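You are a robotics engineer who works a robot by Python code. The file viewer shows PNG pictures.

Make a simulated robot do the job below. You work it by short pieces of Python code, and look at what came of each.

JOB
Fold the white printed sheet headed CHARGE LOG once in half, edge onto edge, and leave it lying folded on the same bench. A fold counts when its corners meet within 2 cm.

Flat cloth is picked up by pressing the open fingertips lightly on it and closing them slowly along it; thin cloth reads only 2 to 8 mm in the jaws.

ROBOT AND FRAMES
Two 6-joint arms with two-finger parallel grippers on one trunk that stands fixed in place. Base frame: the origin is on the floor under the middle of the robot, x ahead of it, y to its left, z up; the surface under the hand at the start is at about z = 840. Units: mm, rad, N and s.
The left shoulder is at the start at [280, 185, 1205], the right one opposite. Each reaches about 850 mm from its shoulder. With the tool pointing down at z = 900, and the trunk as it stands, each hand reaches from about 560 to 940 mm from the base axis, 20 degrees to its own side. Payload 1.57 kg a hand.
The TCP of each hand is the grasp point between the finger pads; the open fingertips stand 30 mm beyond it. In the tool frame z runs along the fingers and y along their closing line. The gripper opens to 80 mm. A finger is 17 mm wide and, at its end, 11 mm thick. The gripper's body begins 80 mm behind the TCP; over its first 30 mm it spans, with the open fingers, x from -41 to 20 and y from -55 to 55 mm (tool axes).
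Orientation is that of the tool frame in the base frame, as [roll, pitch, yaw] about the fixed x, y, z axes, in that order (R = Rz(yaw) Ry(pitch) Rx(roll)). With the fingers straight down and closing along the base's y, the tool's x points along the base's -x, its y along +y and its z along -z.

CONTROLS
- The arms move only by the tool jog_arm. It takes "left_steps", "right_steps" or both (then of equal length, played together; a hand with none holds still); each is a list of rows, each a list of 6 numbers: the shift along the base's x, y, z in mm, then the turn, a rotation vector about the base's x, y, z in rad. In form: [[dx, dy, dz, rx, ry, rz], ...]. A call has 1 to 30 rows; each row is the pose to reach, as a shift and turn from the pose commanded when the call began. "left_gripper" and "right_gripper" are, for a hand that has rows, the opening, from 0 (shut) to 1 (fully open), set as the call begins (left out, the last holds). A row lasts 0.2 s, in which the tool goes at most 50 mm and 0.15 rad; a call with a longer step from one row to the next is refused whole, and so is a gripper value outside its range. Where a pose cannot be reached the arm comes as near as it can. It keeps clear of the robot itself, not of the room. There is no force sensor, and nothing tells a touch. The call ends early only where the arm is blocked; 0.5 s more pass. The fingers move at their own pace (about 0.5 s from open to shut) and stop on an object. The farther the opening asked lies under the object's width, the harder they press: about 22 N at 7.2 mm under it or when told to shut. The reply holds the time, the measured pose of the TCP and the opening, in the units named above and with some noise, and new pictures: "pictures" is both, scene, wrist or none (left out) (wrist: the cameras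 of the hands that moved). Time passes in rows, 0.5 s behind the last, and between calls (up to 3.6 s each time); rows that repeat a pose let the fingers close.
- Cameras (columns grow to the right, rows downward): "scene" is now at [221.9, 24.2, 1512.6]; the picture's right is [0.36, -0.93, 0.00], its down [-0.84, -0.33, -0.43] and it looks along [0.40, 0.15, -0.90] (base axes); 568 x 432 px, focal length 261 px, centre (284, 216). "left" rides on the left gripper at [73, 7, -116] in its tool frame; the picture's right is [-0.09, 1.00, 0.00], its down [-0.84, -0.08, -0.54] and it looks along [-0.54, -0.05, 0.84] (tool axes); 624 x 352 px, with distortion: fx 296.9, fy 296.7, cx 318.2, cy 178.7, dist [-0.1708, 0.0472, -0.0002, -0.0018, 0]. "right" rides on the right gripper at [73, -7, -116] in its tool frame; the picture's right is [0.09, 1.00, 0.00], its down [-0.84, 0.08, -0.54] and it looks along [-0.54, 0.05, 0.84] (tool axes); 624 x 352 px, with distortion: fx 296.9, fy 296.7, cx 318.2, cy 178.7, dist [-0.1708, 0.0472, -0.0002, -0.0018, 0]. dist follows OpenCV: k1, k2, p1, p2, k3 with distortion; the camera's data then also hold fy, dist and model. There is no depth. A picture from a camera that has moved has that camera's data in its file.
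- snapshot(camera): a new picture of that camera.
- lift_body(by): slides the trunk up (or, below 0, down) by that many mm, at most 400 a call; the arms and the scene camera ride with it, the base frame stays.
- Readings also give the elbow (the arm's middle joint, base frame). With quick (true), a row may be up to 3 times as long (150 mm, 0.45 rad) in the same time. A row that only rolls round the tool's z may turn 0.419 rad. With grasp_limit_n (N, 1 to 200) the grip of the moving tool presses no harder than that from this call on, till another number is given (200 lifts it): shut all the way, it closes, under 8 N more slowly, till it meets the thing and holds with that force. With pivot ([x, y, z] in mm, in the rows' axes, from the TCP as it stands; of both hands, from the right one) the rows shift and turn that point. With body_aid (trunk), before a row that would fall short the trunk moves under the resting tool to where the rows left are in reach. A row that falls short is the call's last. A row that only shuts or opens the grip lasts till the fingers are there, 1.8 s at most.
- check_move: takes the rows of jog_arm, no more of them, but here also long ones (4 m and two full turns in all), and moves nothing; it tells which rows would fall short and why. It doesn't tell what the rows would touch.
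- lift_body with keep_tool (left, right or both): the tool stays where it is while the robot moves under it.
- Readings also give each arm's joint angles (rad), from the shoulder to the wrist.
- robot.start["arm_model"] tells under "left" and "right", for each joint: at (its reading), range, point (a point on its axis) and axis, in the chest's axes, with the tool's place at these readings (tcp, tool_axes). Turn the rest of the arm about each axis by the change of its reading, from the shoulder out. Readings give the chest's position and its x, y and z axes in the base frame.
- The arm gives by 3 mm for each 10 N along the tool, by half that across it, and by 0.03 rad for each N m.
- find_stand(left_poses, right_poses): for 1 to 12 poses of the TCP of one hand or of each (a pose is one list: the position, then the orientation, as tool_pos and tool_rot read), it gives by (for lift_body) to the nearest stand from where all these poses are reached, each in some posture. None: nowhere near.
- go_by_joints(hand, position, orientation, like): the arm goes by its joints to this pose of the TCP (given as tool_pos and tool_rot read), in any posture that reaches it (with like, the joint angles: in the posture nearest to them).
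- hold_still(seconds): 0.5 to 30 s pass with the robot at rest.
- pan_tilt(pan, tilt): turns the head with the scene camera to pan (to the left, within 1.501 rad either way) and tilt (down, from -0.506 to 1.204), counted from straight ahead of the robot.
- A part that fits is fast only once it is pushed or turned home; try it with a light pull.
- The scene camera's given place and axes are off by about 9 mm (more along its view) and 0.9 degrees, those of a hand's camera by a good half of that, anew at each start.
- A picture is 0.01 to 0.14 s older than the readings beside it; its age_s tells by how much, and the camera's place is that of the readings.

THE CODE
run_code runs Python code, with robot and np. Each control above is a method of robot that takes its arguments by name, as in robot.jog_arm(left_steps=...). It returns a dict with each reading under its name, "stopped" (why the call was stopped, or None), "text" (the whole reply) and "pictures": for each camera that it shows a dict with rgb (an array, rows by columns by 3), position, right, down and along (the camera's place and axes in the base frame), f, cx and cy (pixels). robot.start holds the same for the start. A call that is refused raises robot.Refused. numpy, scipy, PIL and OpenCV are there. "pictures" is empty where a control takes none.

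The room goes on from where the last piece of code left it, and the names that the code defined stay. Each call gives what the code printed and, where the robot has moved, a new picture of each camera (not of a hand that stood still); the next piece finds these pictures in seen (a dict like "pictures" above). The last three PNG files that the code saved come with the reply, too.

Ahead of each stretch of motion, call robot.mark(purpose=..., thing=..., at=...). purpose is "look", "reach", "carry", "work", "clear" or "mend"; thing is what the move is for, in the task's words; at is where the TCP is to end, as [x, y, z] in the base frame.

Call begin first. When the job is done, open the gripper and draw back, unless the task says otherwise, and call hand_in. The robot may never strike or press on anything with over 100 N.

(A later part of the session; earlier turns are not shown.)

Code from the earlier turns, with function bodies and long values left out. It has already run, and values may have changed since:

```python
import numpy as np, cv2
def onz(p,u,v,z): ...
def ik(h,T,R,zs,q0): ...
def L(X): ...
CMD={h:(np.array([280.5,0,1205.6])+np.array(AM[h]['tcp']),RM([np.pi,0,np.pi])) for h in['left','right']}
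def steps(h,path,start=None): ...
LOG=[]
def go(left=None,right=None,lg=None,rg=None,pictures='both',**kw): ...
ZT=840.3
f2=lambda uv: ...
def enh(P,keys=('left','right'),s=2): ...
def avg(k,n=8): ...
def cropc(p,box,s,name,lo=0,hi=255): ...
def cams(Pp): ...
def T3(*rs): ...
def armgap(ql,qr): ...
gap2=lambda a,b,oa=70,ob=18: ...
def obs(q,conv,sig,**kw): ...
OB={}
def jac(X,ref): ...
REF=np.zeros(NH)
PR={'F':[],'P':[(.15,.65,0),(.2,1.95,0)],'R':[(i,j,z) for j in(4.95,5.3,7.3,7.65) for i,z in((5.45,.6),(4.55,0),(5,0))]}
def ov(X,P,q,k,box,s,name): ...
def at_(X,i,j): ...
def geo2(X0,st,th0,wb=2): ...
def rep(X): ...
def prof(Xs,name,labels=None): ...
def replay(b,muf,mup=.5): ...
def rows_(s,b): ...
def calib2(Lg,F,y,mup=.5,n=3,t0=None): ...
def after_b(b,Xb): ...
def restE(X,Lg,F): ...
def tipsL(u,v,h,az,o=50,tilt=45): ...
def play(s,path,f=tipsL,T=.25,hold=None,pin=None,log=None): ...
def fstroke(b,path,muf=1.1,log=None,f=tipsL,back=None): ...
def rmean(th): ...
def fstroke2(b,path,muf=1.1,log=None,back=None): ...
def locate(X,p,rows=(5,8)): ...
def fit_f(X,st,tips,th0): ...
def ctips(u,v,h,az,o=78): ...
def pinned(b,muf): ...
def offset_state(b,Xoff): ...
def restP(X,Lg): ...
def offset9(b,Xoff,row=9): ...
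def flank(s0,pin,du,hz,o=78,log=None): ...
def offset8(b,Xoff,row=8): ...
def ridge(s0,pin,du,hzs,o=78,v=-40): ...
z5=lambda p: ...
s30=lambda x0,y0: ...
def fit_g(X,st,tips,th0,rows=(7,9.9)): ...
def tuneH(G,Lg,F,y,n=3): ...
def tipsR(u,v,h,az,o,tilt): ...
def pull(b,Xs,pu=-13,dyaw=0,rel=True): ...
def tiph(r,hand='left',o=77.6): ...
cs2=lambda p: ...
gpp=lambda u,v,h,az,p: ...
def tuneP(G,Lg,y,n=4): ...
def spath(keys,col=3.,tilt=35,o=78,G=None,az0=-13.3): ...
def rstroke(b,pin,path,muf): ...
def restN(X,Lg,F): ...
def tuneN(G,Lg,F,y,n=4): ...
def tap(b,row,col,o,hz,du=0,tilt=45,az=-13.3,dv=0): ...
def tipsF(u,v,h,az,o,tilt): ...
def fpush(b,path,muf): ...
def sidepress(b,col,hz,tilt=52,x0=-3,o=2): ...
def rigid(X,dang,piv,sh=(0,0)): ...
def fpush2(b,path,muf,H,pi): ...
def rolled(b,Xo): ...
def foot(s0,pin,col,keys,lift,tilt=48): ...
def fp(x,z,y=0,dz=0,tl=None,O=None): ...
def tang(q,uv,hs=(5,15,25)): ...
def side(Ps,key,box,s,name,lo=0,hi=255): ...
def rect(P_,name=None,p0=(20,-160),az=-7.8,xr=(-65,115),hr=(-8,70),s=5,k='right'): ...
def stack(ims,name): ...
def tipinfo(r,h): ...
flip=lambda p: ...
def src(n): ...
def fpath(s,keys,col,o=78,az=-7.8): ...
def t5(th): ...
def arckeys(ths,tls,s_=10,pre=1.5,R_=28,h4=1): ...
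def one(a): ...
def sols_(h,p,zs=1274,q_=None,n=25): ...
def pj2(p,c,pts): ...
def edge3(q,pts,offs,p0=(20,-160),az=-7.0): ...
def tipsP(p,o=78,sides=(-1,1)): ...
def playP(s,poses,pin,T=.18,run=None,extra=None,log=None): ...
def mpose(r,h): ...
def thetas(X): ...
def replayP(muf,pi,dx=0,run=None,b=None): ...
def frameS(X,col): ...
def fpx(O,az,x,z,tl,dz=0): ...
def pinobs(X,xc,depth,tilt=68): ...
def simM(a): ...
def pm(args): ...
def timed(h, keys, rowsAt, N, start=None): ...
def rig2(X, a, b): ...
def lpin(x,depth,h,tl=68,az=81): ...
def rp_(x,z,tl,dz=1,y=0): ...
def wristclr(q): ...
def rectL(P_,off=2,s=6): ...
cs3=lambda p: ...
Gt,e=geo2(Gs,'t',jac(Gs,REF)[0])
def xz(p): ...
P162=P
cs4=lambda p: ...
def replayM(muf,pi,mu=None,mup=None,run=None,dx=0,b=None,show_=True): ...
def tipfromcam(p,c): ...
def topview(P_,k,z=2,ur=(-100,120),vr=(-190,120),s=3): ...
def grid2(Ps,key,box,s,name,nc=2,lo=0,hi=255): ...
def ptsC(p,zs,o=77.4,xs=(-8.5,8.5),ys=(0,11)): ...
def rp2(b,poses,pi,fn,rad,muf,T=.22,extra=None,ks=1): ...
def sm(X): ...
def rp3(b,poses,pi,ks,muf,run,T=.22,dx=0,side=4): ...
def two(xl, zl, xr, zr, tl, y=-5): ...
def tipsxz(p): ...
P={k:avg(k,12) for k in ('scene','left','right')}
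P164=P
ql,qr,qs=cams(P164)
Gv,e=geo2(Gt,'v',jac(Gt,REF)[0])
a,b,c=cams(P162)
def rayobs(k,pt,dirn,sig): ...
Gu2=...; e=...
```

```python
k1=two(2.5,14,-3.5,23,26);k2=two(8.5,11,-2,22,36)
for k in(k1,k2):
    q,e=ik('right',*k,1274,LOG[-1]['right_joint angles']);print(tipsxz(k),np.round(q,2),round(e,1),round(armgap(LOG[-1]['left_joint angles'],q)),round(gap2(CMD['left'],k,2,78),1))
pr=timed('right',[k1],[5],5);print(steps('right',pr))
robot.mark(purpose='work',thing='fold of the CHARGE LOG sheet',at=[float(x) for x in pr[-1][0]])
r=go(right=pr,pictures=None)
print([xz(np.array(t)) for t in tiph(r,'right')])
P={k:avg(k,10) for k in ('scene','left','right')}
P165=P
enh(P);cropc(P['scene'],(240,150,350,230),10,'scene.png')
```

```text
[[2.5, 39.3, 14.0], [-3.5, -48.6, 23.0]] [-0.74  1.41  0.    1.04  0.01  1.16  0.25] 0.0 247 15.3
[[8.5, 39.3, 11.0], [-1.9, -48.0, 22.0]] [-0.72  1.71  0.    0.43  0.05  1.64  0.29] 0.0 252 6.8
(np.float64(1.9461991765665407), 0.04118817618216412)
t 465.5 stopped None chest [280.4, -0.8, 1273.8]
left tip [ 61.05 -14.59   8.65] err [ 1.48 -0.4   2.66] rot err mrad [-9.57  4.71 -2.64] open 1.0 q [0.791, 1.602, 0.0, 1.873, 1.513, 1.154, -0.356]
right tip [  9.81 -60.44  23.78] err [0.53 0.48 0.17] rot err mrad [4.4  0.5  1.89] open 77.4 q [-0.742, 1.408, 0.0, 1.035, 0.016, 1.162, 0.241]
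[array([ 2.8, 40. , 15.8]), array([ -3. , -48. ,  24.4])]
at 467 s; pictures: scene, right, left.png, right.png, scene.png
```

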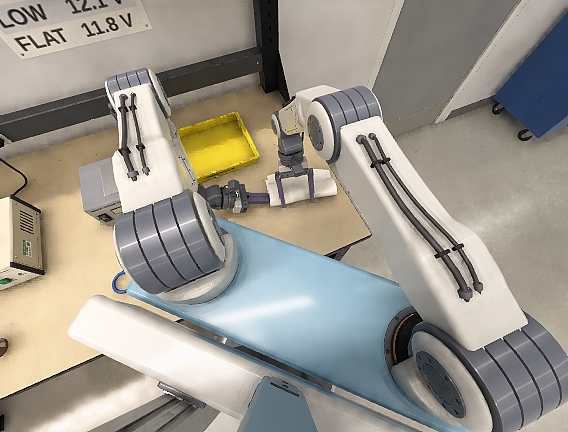

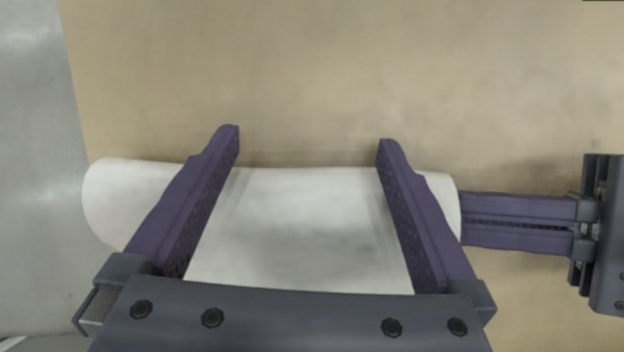

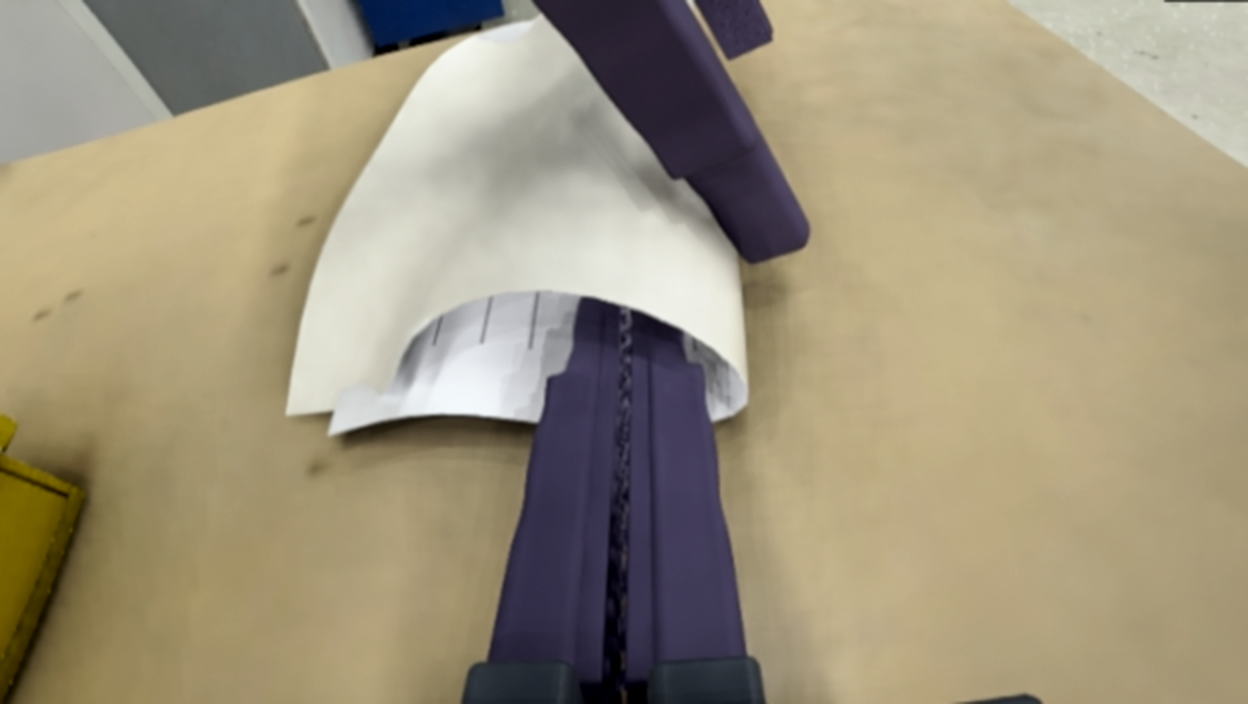

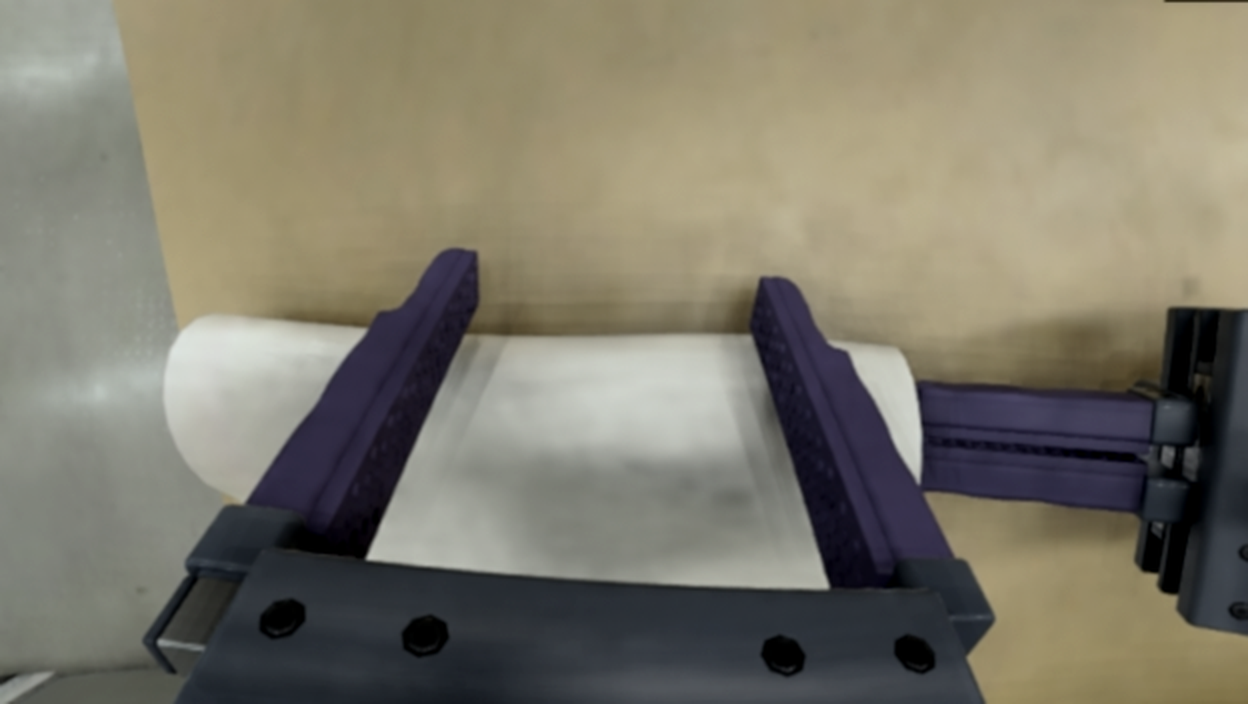

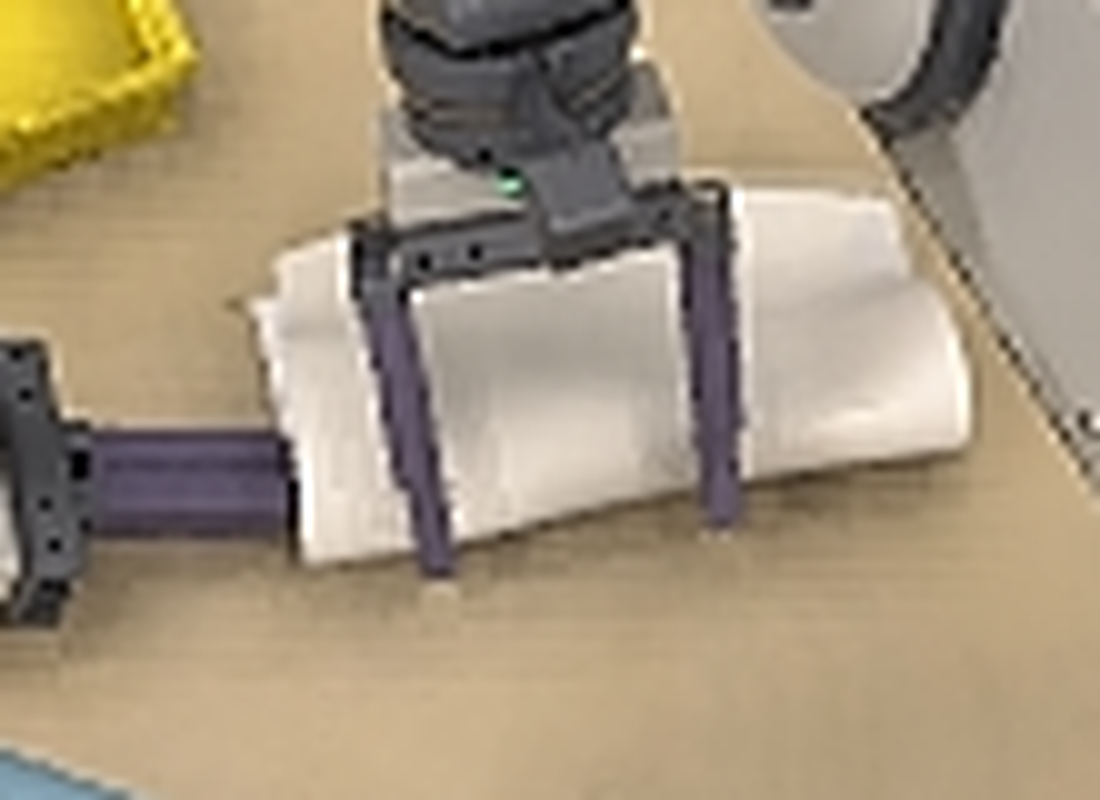

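```python
ql,qr,qs=cams(P165)
OB['w']=obs(ql,f2,1.2,A=(328,436),D=(286,415),bl=[(370,423),(420,415),(470,415),(530,422),(720,420),(740,411)],tl=[(310,413),(330,411),(397,370),(412,338),(445,312),(490,296),(540,291),(600,299),(660,320),(710,350),(735,375)],tf=[(297,330),(315,265),(345,200),(385,135),(420,80),(450,48)],bf=[(335,405)],fo=[(745,330),(741,275)])+\
 obs(qr,f2,1.2,fo=[(230,316),(300,322),(360,327),(500,336),(600,335),(720,334),(870,345)],tr=[(182,333),(165,380),(172,430),(200,472),(228,495)])+\
 obs(qs,cs4,1.5,A=(247,303),D=(275,260),C=(893,203),fo=[(340,563),(400,555),(500,535),(600,508),(680,492),(800,470),(900,457)],tl=[(290,430),(300,500)],tr=[(905,255),(935,285),(962,350),(970,400)],tf=[(320,243),(760,188),(830,195)],bl=[(266,380)])+[rayobs('B',(103,-211.5,10),(0,0,-1),3.)]
PR['w']=[(2.7,1.0,0.3)]
Gw,e=geo2(Gv,'w',jac(Gv,REF)[0]);rep(Gw);print(e,thetas(Gw))
ov(Gw,P165,ql,'left',(120,0,440,230),4,'c.png');ov(Gw,P165,qs,'scene',(255,160,345,215),12,'a.png')
stack([rectL(P164,0),rectL(P165,0)],'b.png')
for col in(0,1.5,4.8,8): print(col,'row4',xz(at_(Gw,4,col)),'row5',xz(at_(Gw,5,col)),'row6',xz(at_(Gw,6,col)))
```

```text
D-A [ 18. -16.  -8.] 25  C-B [-7. -9. -6.] 13 hmax 56
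r2  -13    5    3    7    9    6    6   11 |d  21 -17  10   3   2   0   0   0 |c  15  -7  -3  -1   0   0   0
r3   17   31   23   19   17   15   14   12 |d   3  -1  -2  -2  -2  -2  -2  -2 |c   2   1   1   1   1   2   1
r4   98   90   85   80   76   73   69   70 |d -12 -10  -8  -8  -7  -7  -1   2 |c   9   7   6   5   5   5   0
r5   38   53   65   72   79   92   70   55 |d  12   8   4   3  11 -32 -20 -18 |c  -7  -5  -2  -1  -8  24  15
r6   28   17   10    6   -3   11   46   71 |d  -8  -6  -3  -3 -12  31  19  18 |c   5   2   2   9 -22 -12 -11
r7   59   71   75   78   88   68   52   33 |d  12   3   2   2   1  -5  -8 -24 |c  -8  -2  -1  -1   3   5   9
r8  -29  -53  -59  -58  -58  -55  -55  -22 |d -33  -7   4   1  -2  -8  25  25 |c  19   5  -3  -1   1   5 -26
r9    6    7    0   -7   -5    2  -12  -39 |d  -4  -7  -8   1   1   5 -14   8 |c  18  13   3  -3  -6  19   1
[[139, 3, 8], [112, 4, 15], [86, 11, 9], [59, 17, 2], [33, 22, 11], [45, 19, 36], [68, 12, 51], [95, 5, 49], [110, 2, 26], [131, -5, 9], [157, -13, 0]]
[[132, -50, 6], [105, -45, 7], [77, -40, 5], [50, -36, 0], [24, -32, 9], [30, -33, 37], [55, -40, 46], [82, -47, 49], [93, -49, 23], [119, -57, 18], [146, -64, 13]]
[[124, -102, 11], [97, -98, 6], [70, -93, 1], [42, -89, 0], [16, -85, 8], [16, -85, 36], [42, -92, 43], [69, -99, 48], [78, -101, 22], [105, -109, 15], [132, -116, 12]]
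[[116, -155, 9], [89, -151, 3], [61, -147, 0], [34, -142, 0], [7, -138, 7], [3, -138, 34], [27, -142, 47], [53, -151, 46], [64, -153, 21], [91, -161, 18], [117, -168, 12]]
[[107, -209, 7], [80, -204, 5], [53, -200, 0], [25, -195, 0], [-2, -191, 5], [-5, -191, 33], [11, -192, 56], [34, -201, 43], [53, -206, 23], [74, -210, 5], [100, -218, 2]]
0.6182703681288979 [117 102  91  82  83]
0 row4 [ 0.8 81.7 10.7] row5 [13.7 80.8 35.6] row6 [37.  78.2 50.8]
1.5 row4 [ 1.1 41.2  9.5] row5 [ 8.7 40.6 36.4] row6 [34.4 38.1 46.8]
4.8 row4 [  2.6 -47.6   7.4] row5 [  1.3 -48.2  35.2] row6 [ 28.9 -50.2  39.2]
8 row4 [   3.5 -133.7    5.4] row5 [   0.  -134.1   33.1] row6 [  16.  -132.9   55.9]
at 467 s; pictures: c.png, a.png, b.png
```

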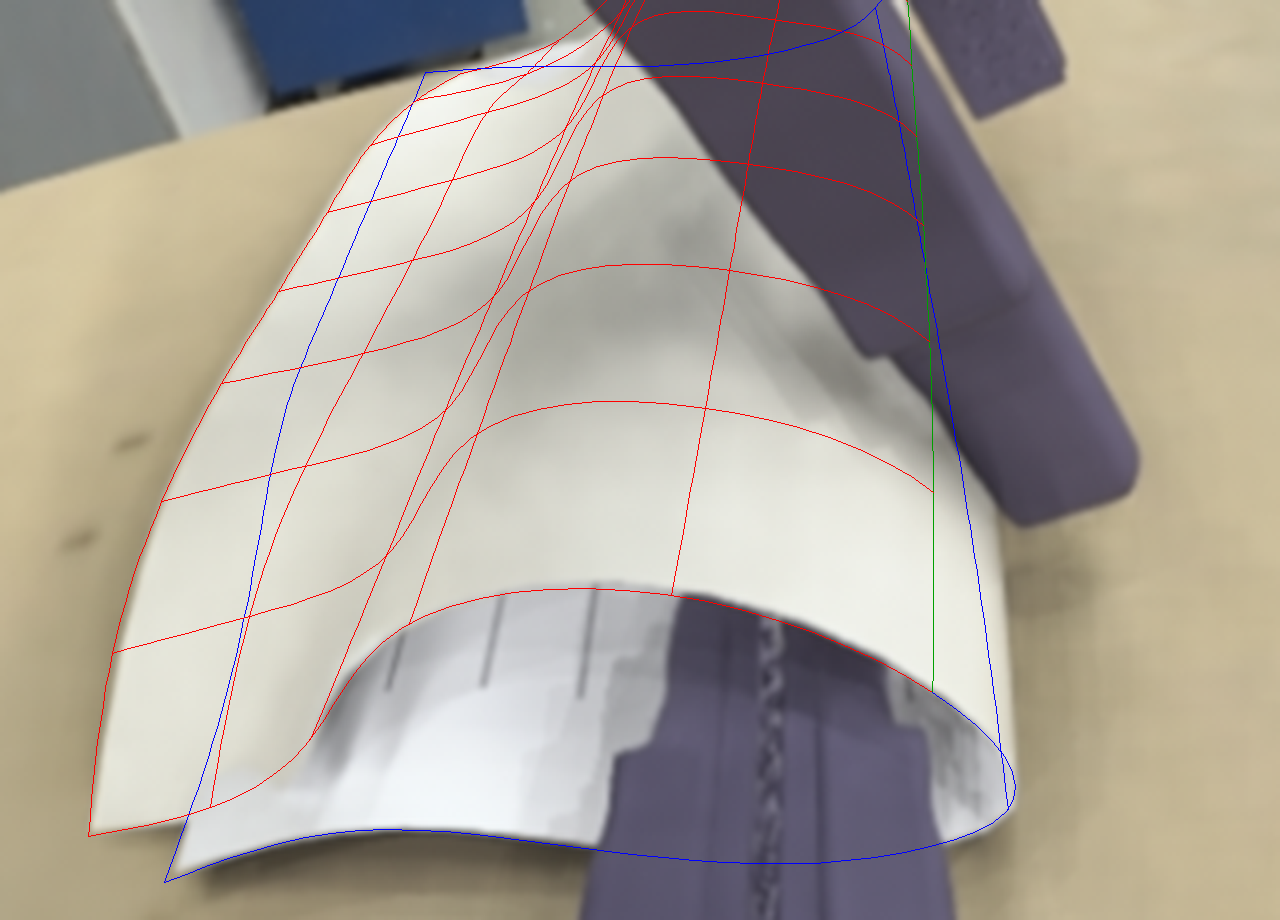

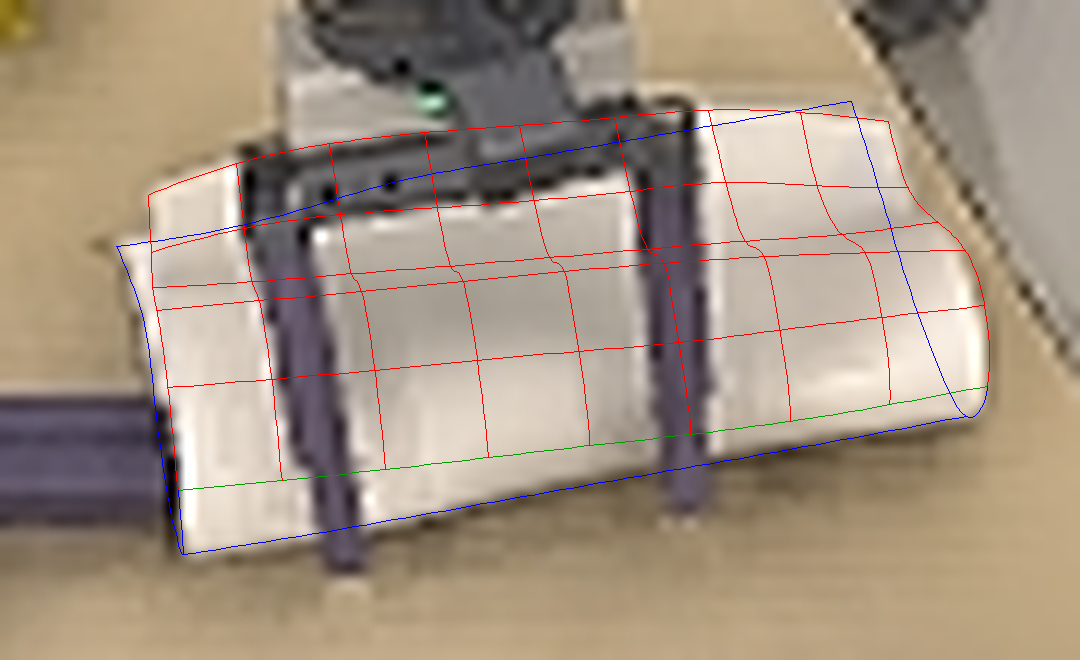

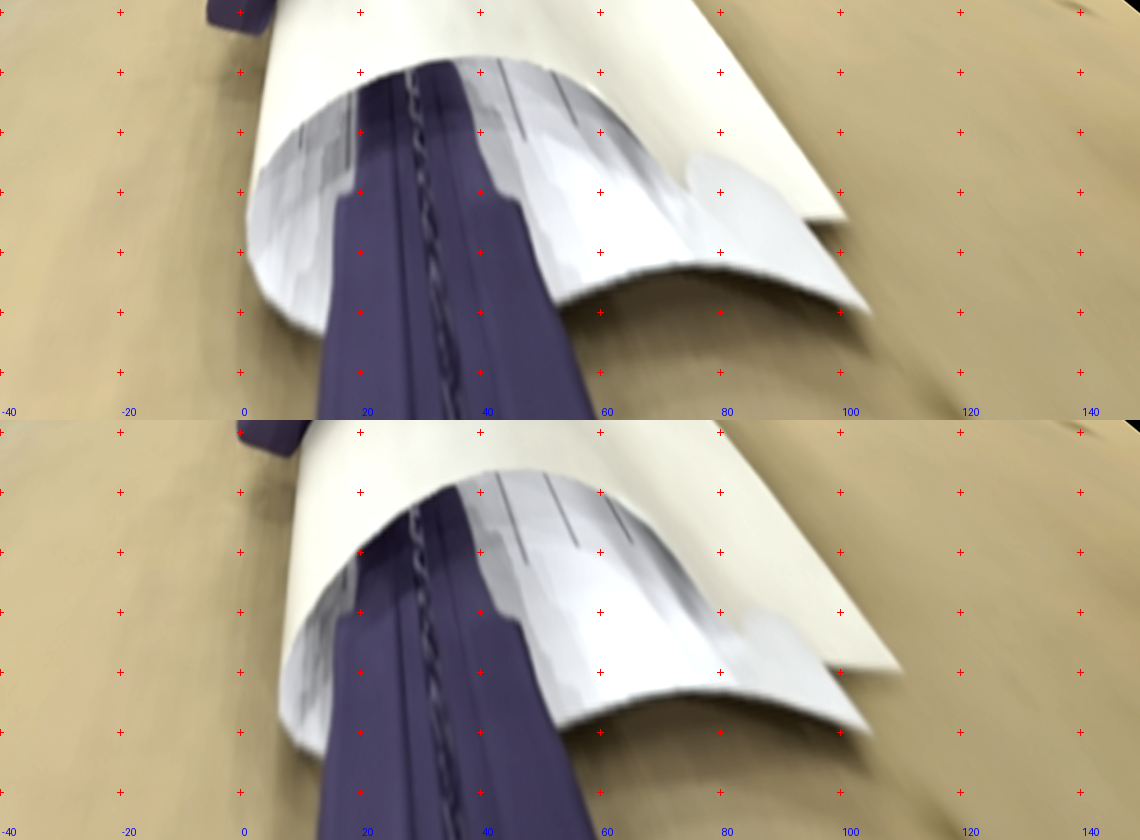

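```python
k=two(6.5,11.5,2,21,32)
q,e=ik('right',*k,1274,LOG[-1]['right_joint angles']);print(np.round(q,2),round(e,1),round(gap2(CMD['left'],k,2,78),1))
pr=timed('right',[k],[4],4);print(steps('right',pr))
robot.mark(purpose='work',thing='fold of the CHARGE LOG sheet',at=[float(x) for x in pr[-1][0]])
r=go(right=pr,pictures=None)
print([xz(np.array(t)) for t in tiph(r,'right')])
P={k:avg(k,10) for k in ('scene','left','right')}
P166=P
enh(P);cropc(P['scene'],(240,150,350,230),10,'scene.png')
```

```text
[-0.74  1.56  0.    0.73  0.02  1.42  0.23] 0.0 9.7
(np.float64(2.1083434161761687), 0.026118635734101888)
t 468.2 stopped None chest [280.3, -0.9, 1273.8]
left tip [ 60.97 -14.6    8.6 ] err [ 1.48 -0.4   2.56] rot err mrad [-11.59   4.66  -5.71] open 1.0 q [0.791, 1.602, 0.0, 1.871, 1.511, 1.155, -0.356]
right tip [ 13.22 -62.98  23.54] err [-1.11 -1.29  1.38] rot err mrad [ 9.22  1.51 -2.92] open 77.8 q [-0.731, 1.562, 0.0, 0.724, 0.028, 1.424, 0.223]
[array([ 5.6, 38.2, 14.7]), array([  0.9, -49.9,  23.4])]
at 468 s; pictures: scene, right, left.png, right.png, scene.png
```

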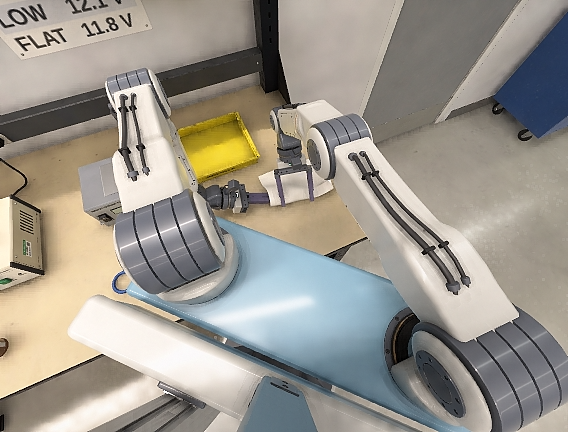

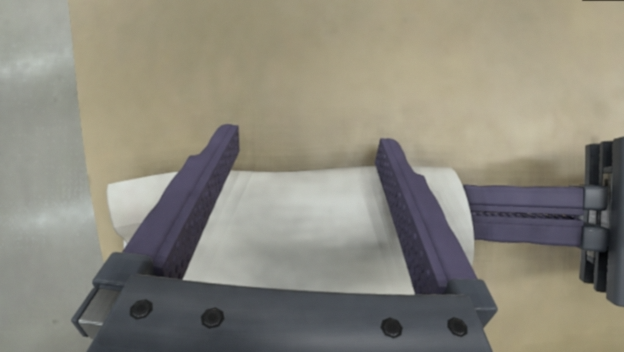

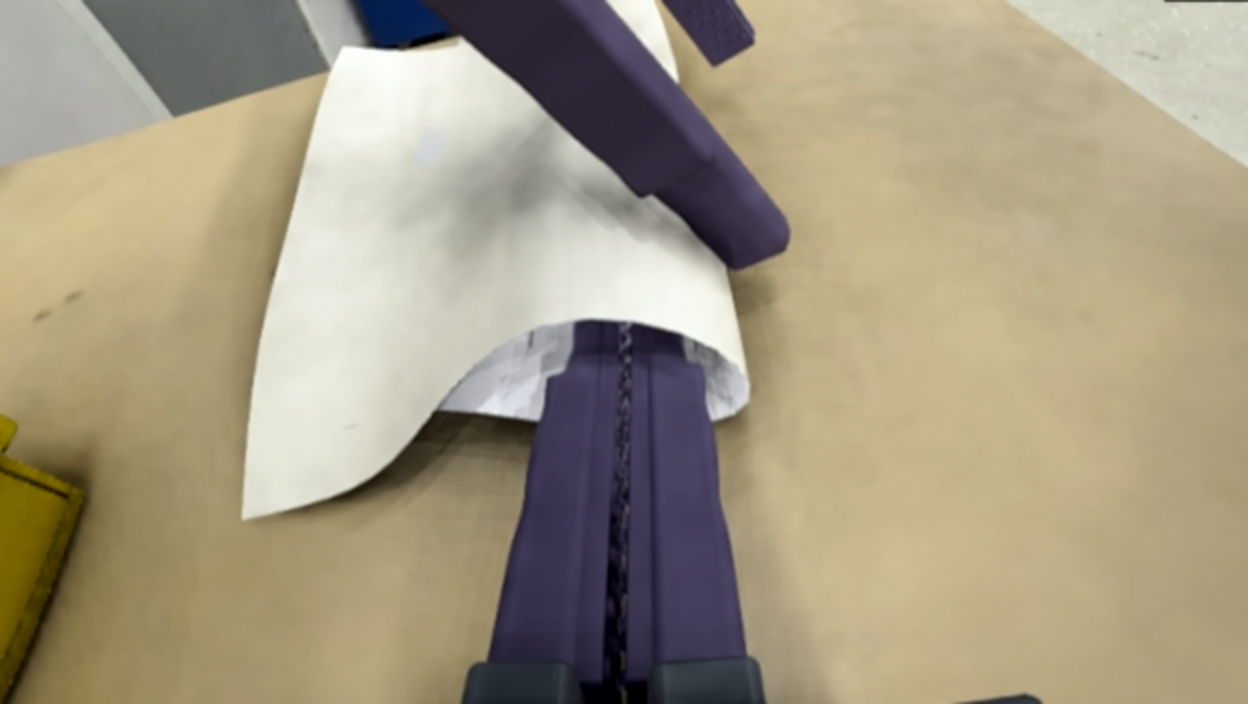

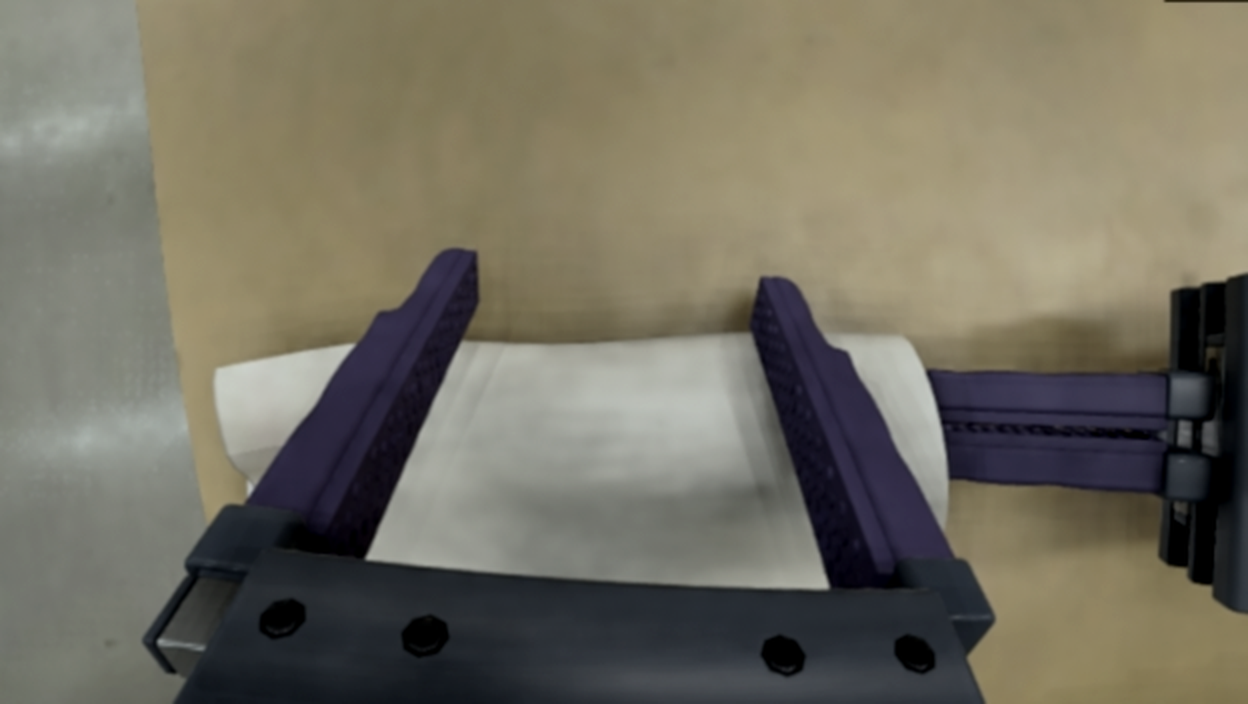

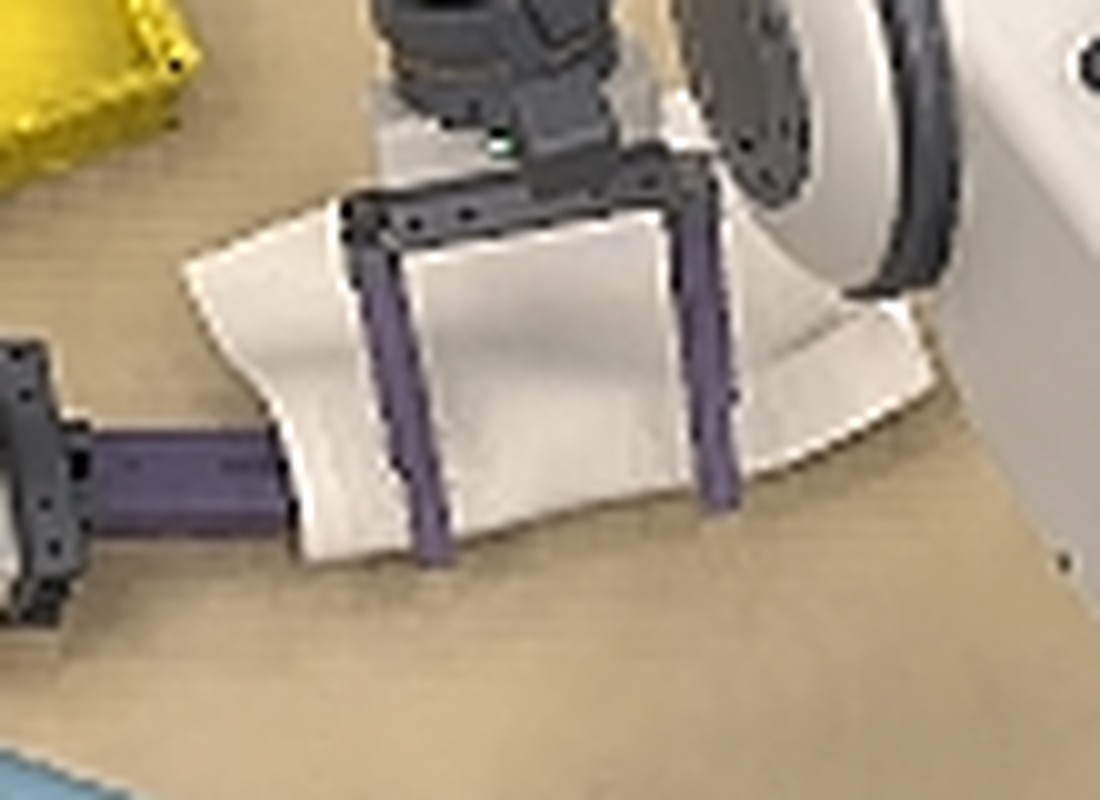

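```python
P={k:avg(k,12) for k in ('scene','left','right')}
P167=P
print(np.abs(P167['left']['rgb'].astype(float)-P166['left']['rgb']).mean(2).max())
ql,qr,qs=cams(P167)
print('D',T3((ql,f2((243,520))),(qs,cs4((182,266)))),'right end',T3((qr,f2((215,369))),(qs,cs4((935,380)))),'left end',T3((qr,f2((905,337))),(qs,cs4((308,562)))))
for h_ in(0,10,20): print('C',np.round(L(onz(ql,*f2((342,46)),ZT+h_))))
cropc(P['left'],(110,0,400,270),4,'a.png',60,255);cropc(P['right'],(90,140,300,270),6,'b.png',60,220);cropc(P['scene'],(250,150,345,215),13,'c.png',90,255)
```

```text
7.0
D (array([164.5,  16.1,   0.9]), [1.2, 1.2]) right end (array([  19.1, -190.1,   27.4]), [1.2, 1.2]) left end (array([40. , 19.2, 12.4]), [1.0, 1.0])
C [ 172. -252.    0.]
C [ 164. -225.   10.]
C [ 155. -198.   20.]
at 468 s; pictures: a.png, b.png, c.png
```

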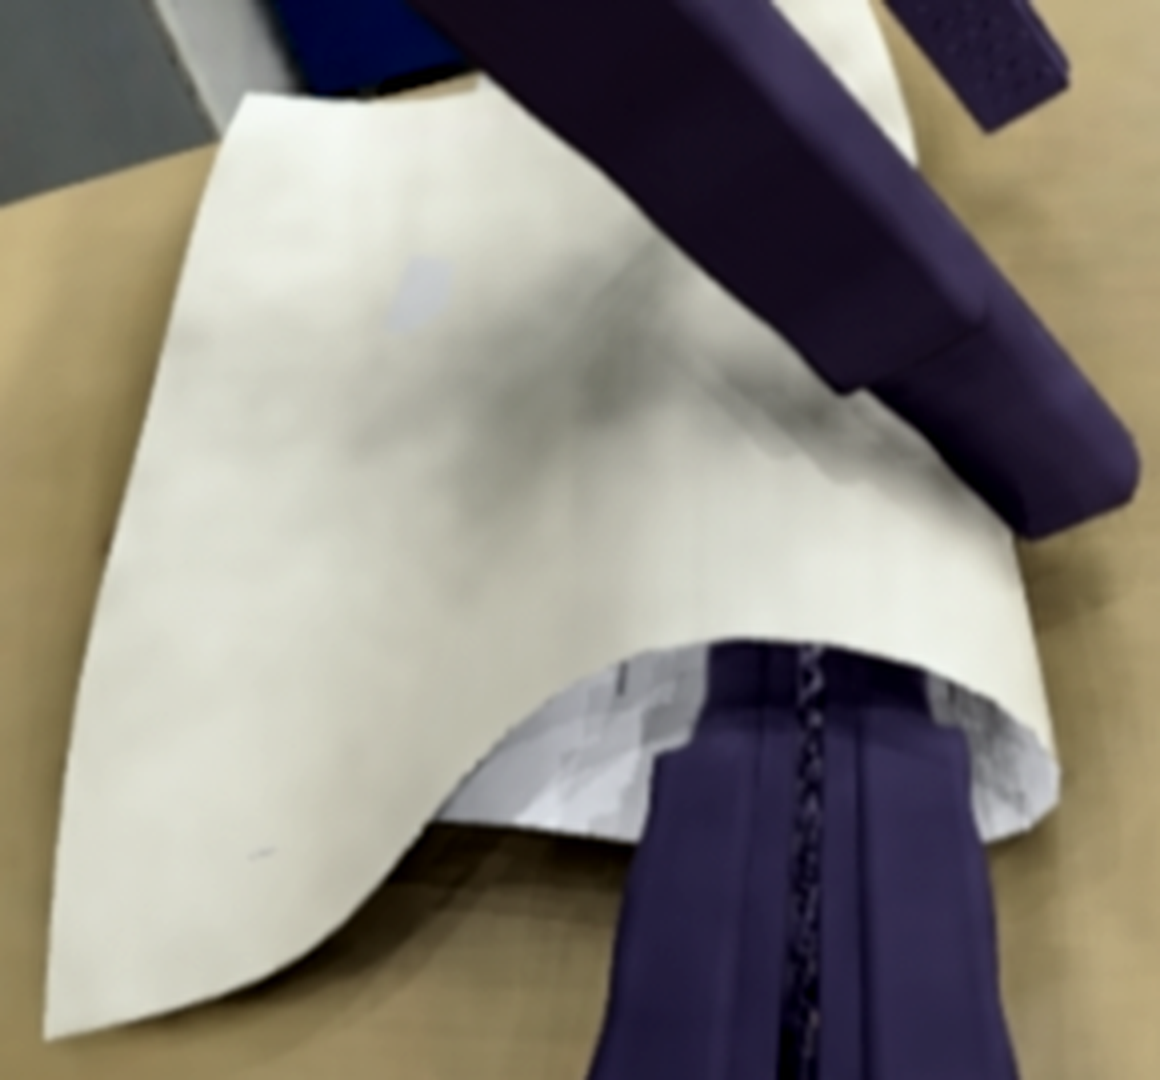

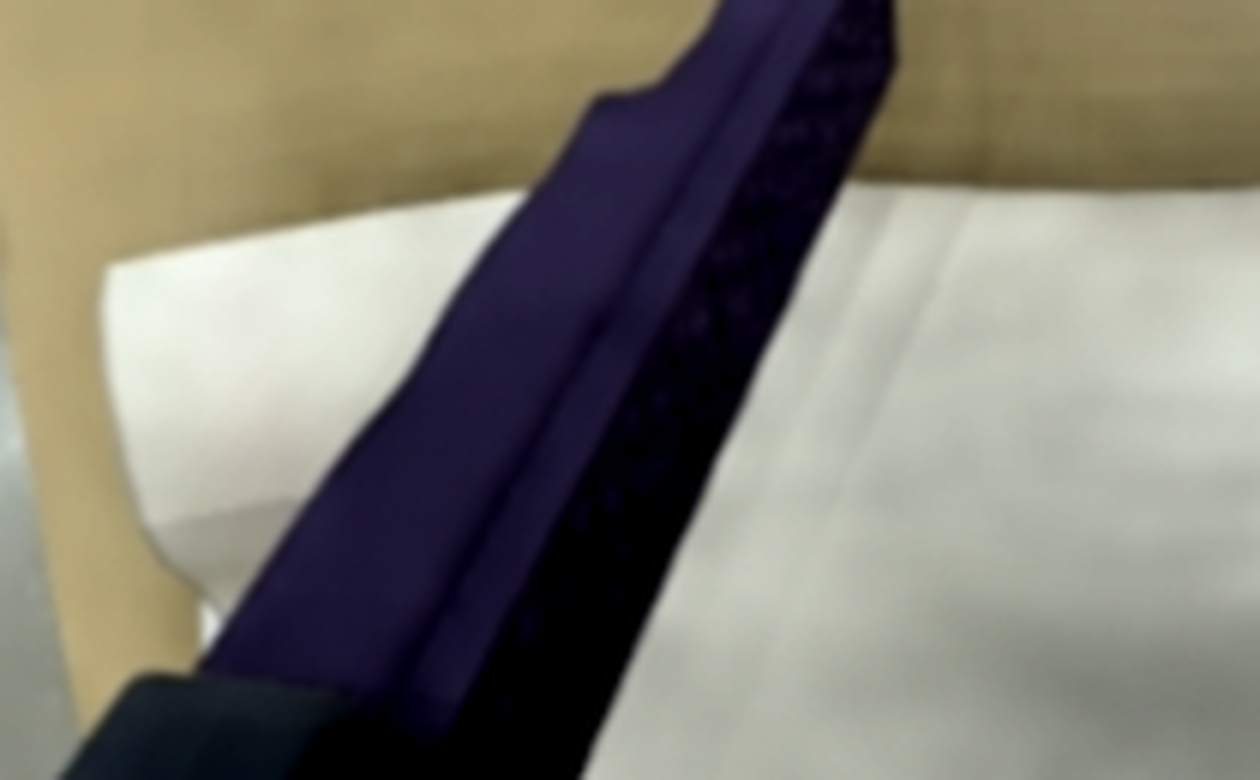

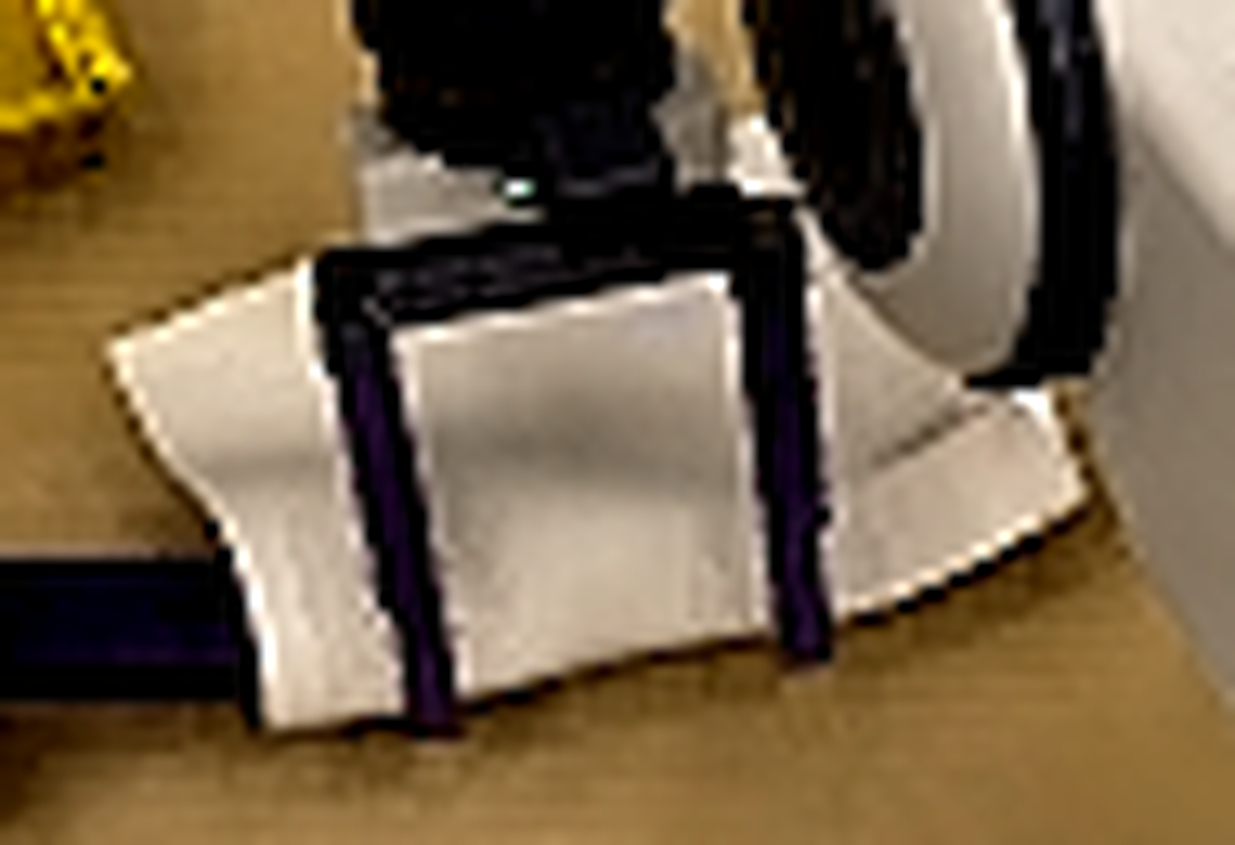

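```python
pr=timed('right',[two(2,14,-3.5,23,26),two(-5,15,-7,21,18),two(-16,14,-16,17,14),two(-42,22,-42,22,10)],[2,5,8,12],12);print(steps('right',pr))
robot.mark(purpose='clear',thing='fold of the CHARGE LOG sheet',at=[float(x) for x in pr[-1][0]])
r=go(right=pr,pictures=None)
P={k:avg(k,10) for k in ('scene','left','right')}
P168=P
enh(P);cropc(P['scene'],(240,150,350,230),10,'scene.png')
```

```text
(np.float64(8.779207058152785), 0.05542749161910485)
t 471.2 stopped None chest [280.4, -0.9, 1273.8]
left tip [ 60.98 -14.52   8.65] err [ 1.41 -0.33  2.66] rot err mrad [-9.57  4.71 -2.64] open 1.0 q [0.791, 1.602, 0.0, 1.874, 1.513, 1.154, -0.356]
right tip [-33.1  -56.02  24.58] err [-0.38 -1.21 -0.32] rot err mrad [2.49 5.11 1.31] open 77.6 q [-0.745, 1.126, 0.0, 1.712, 0.066, 0.48, 0.103]
at 471 s; pictures: scene, right, left.png, right.png, scene.png
```

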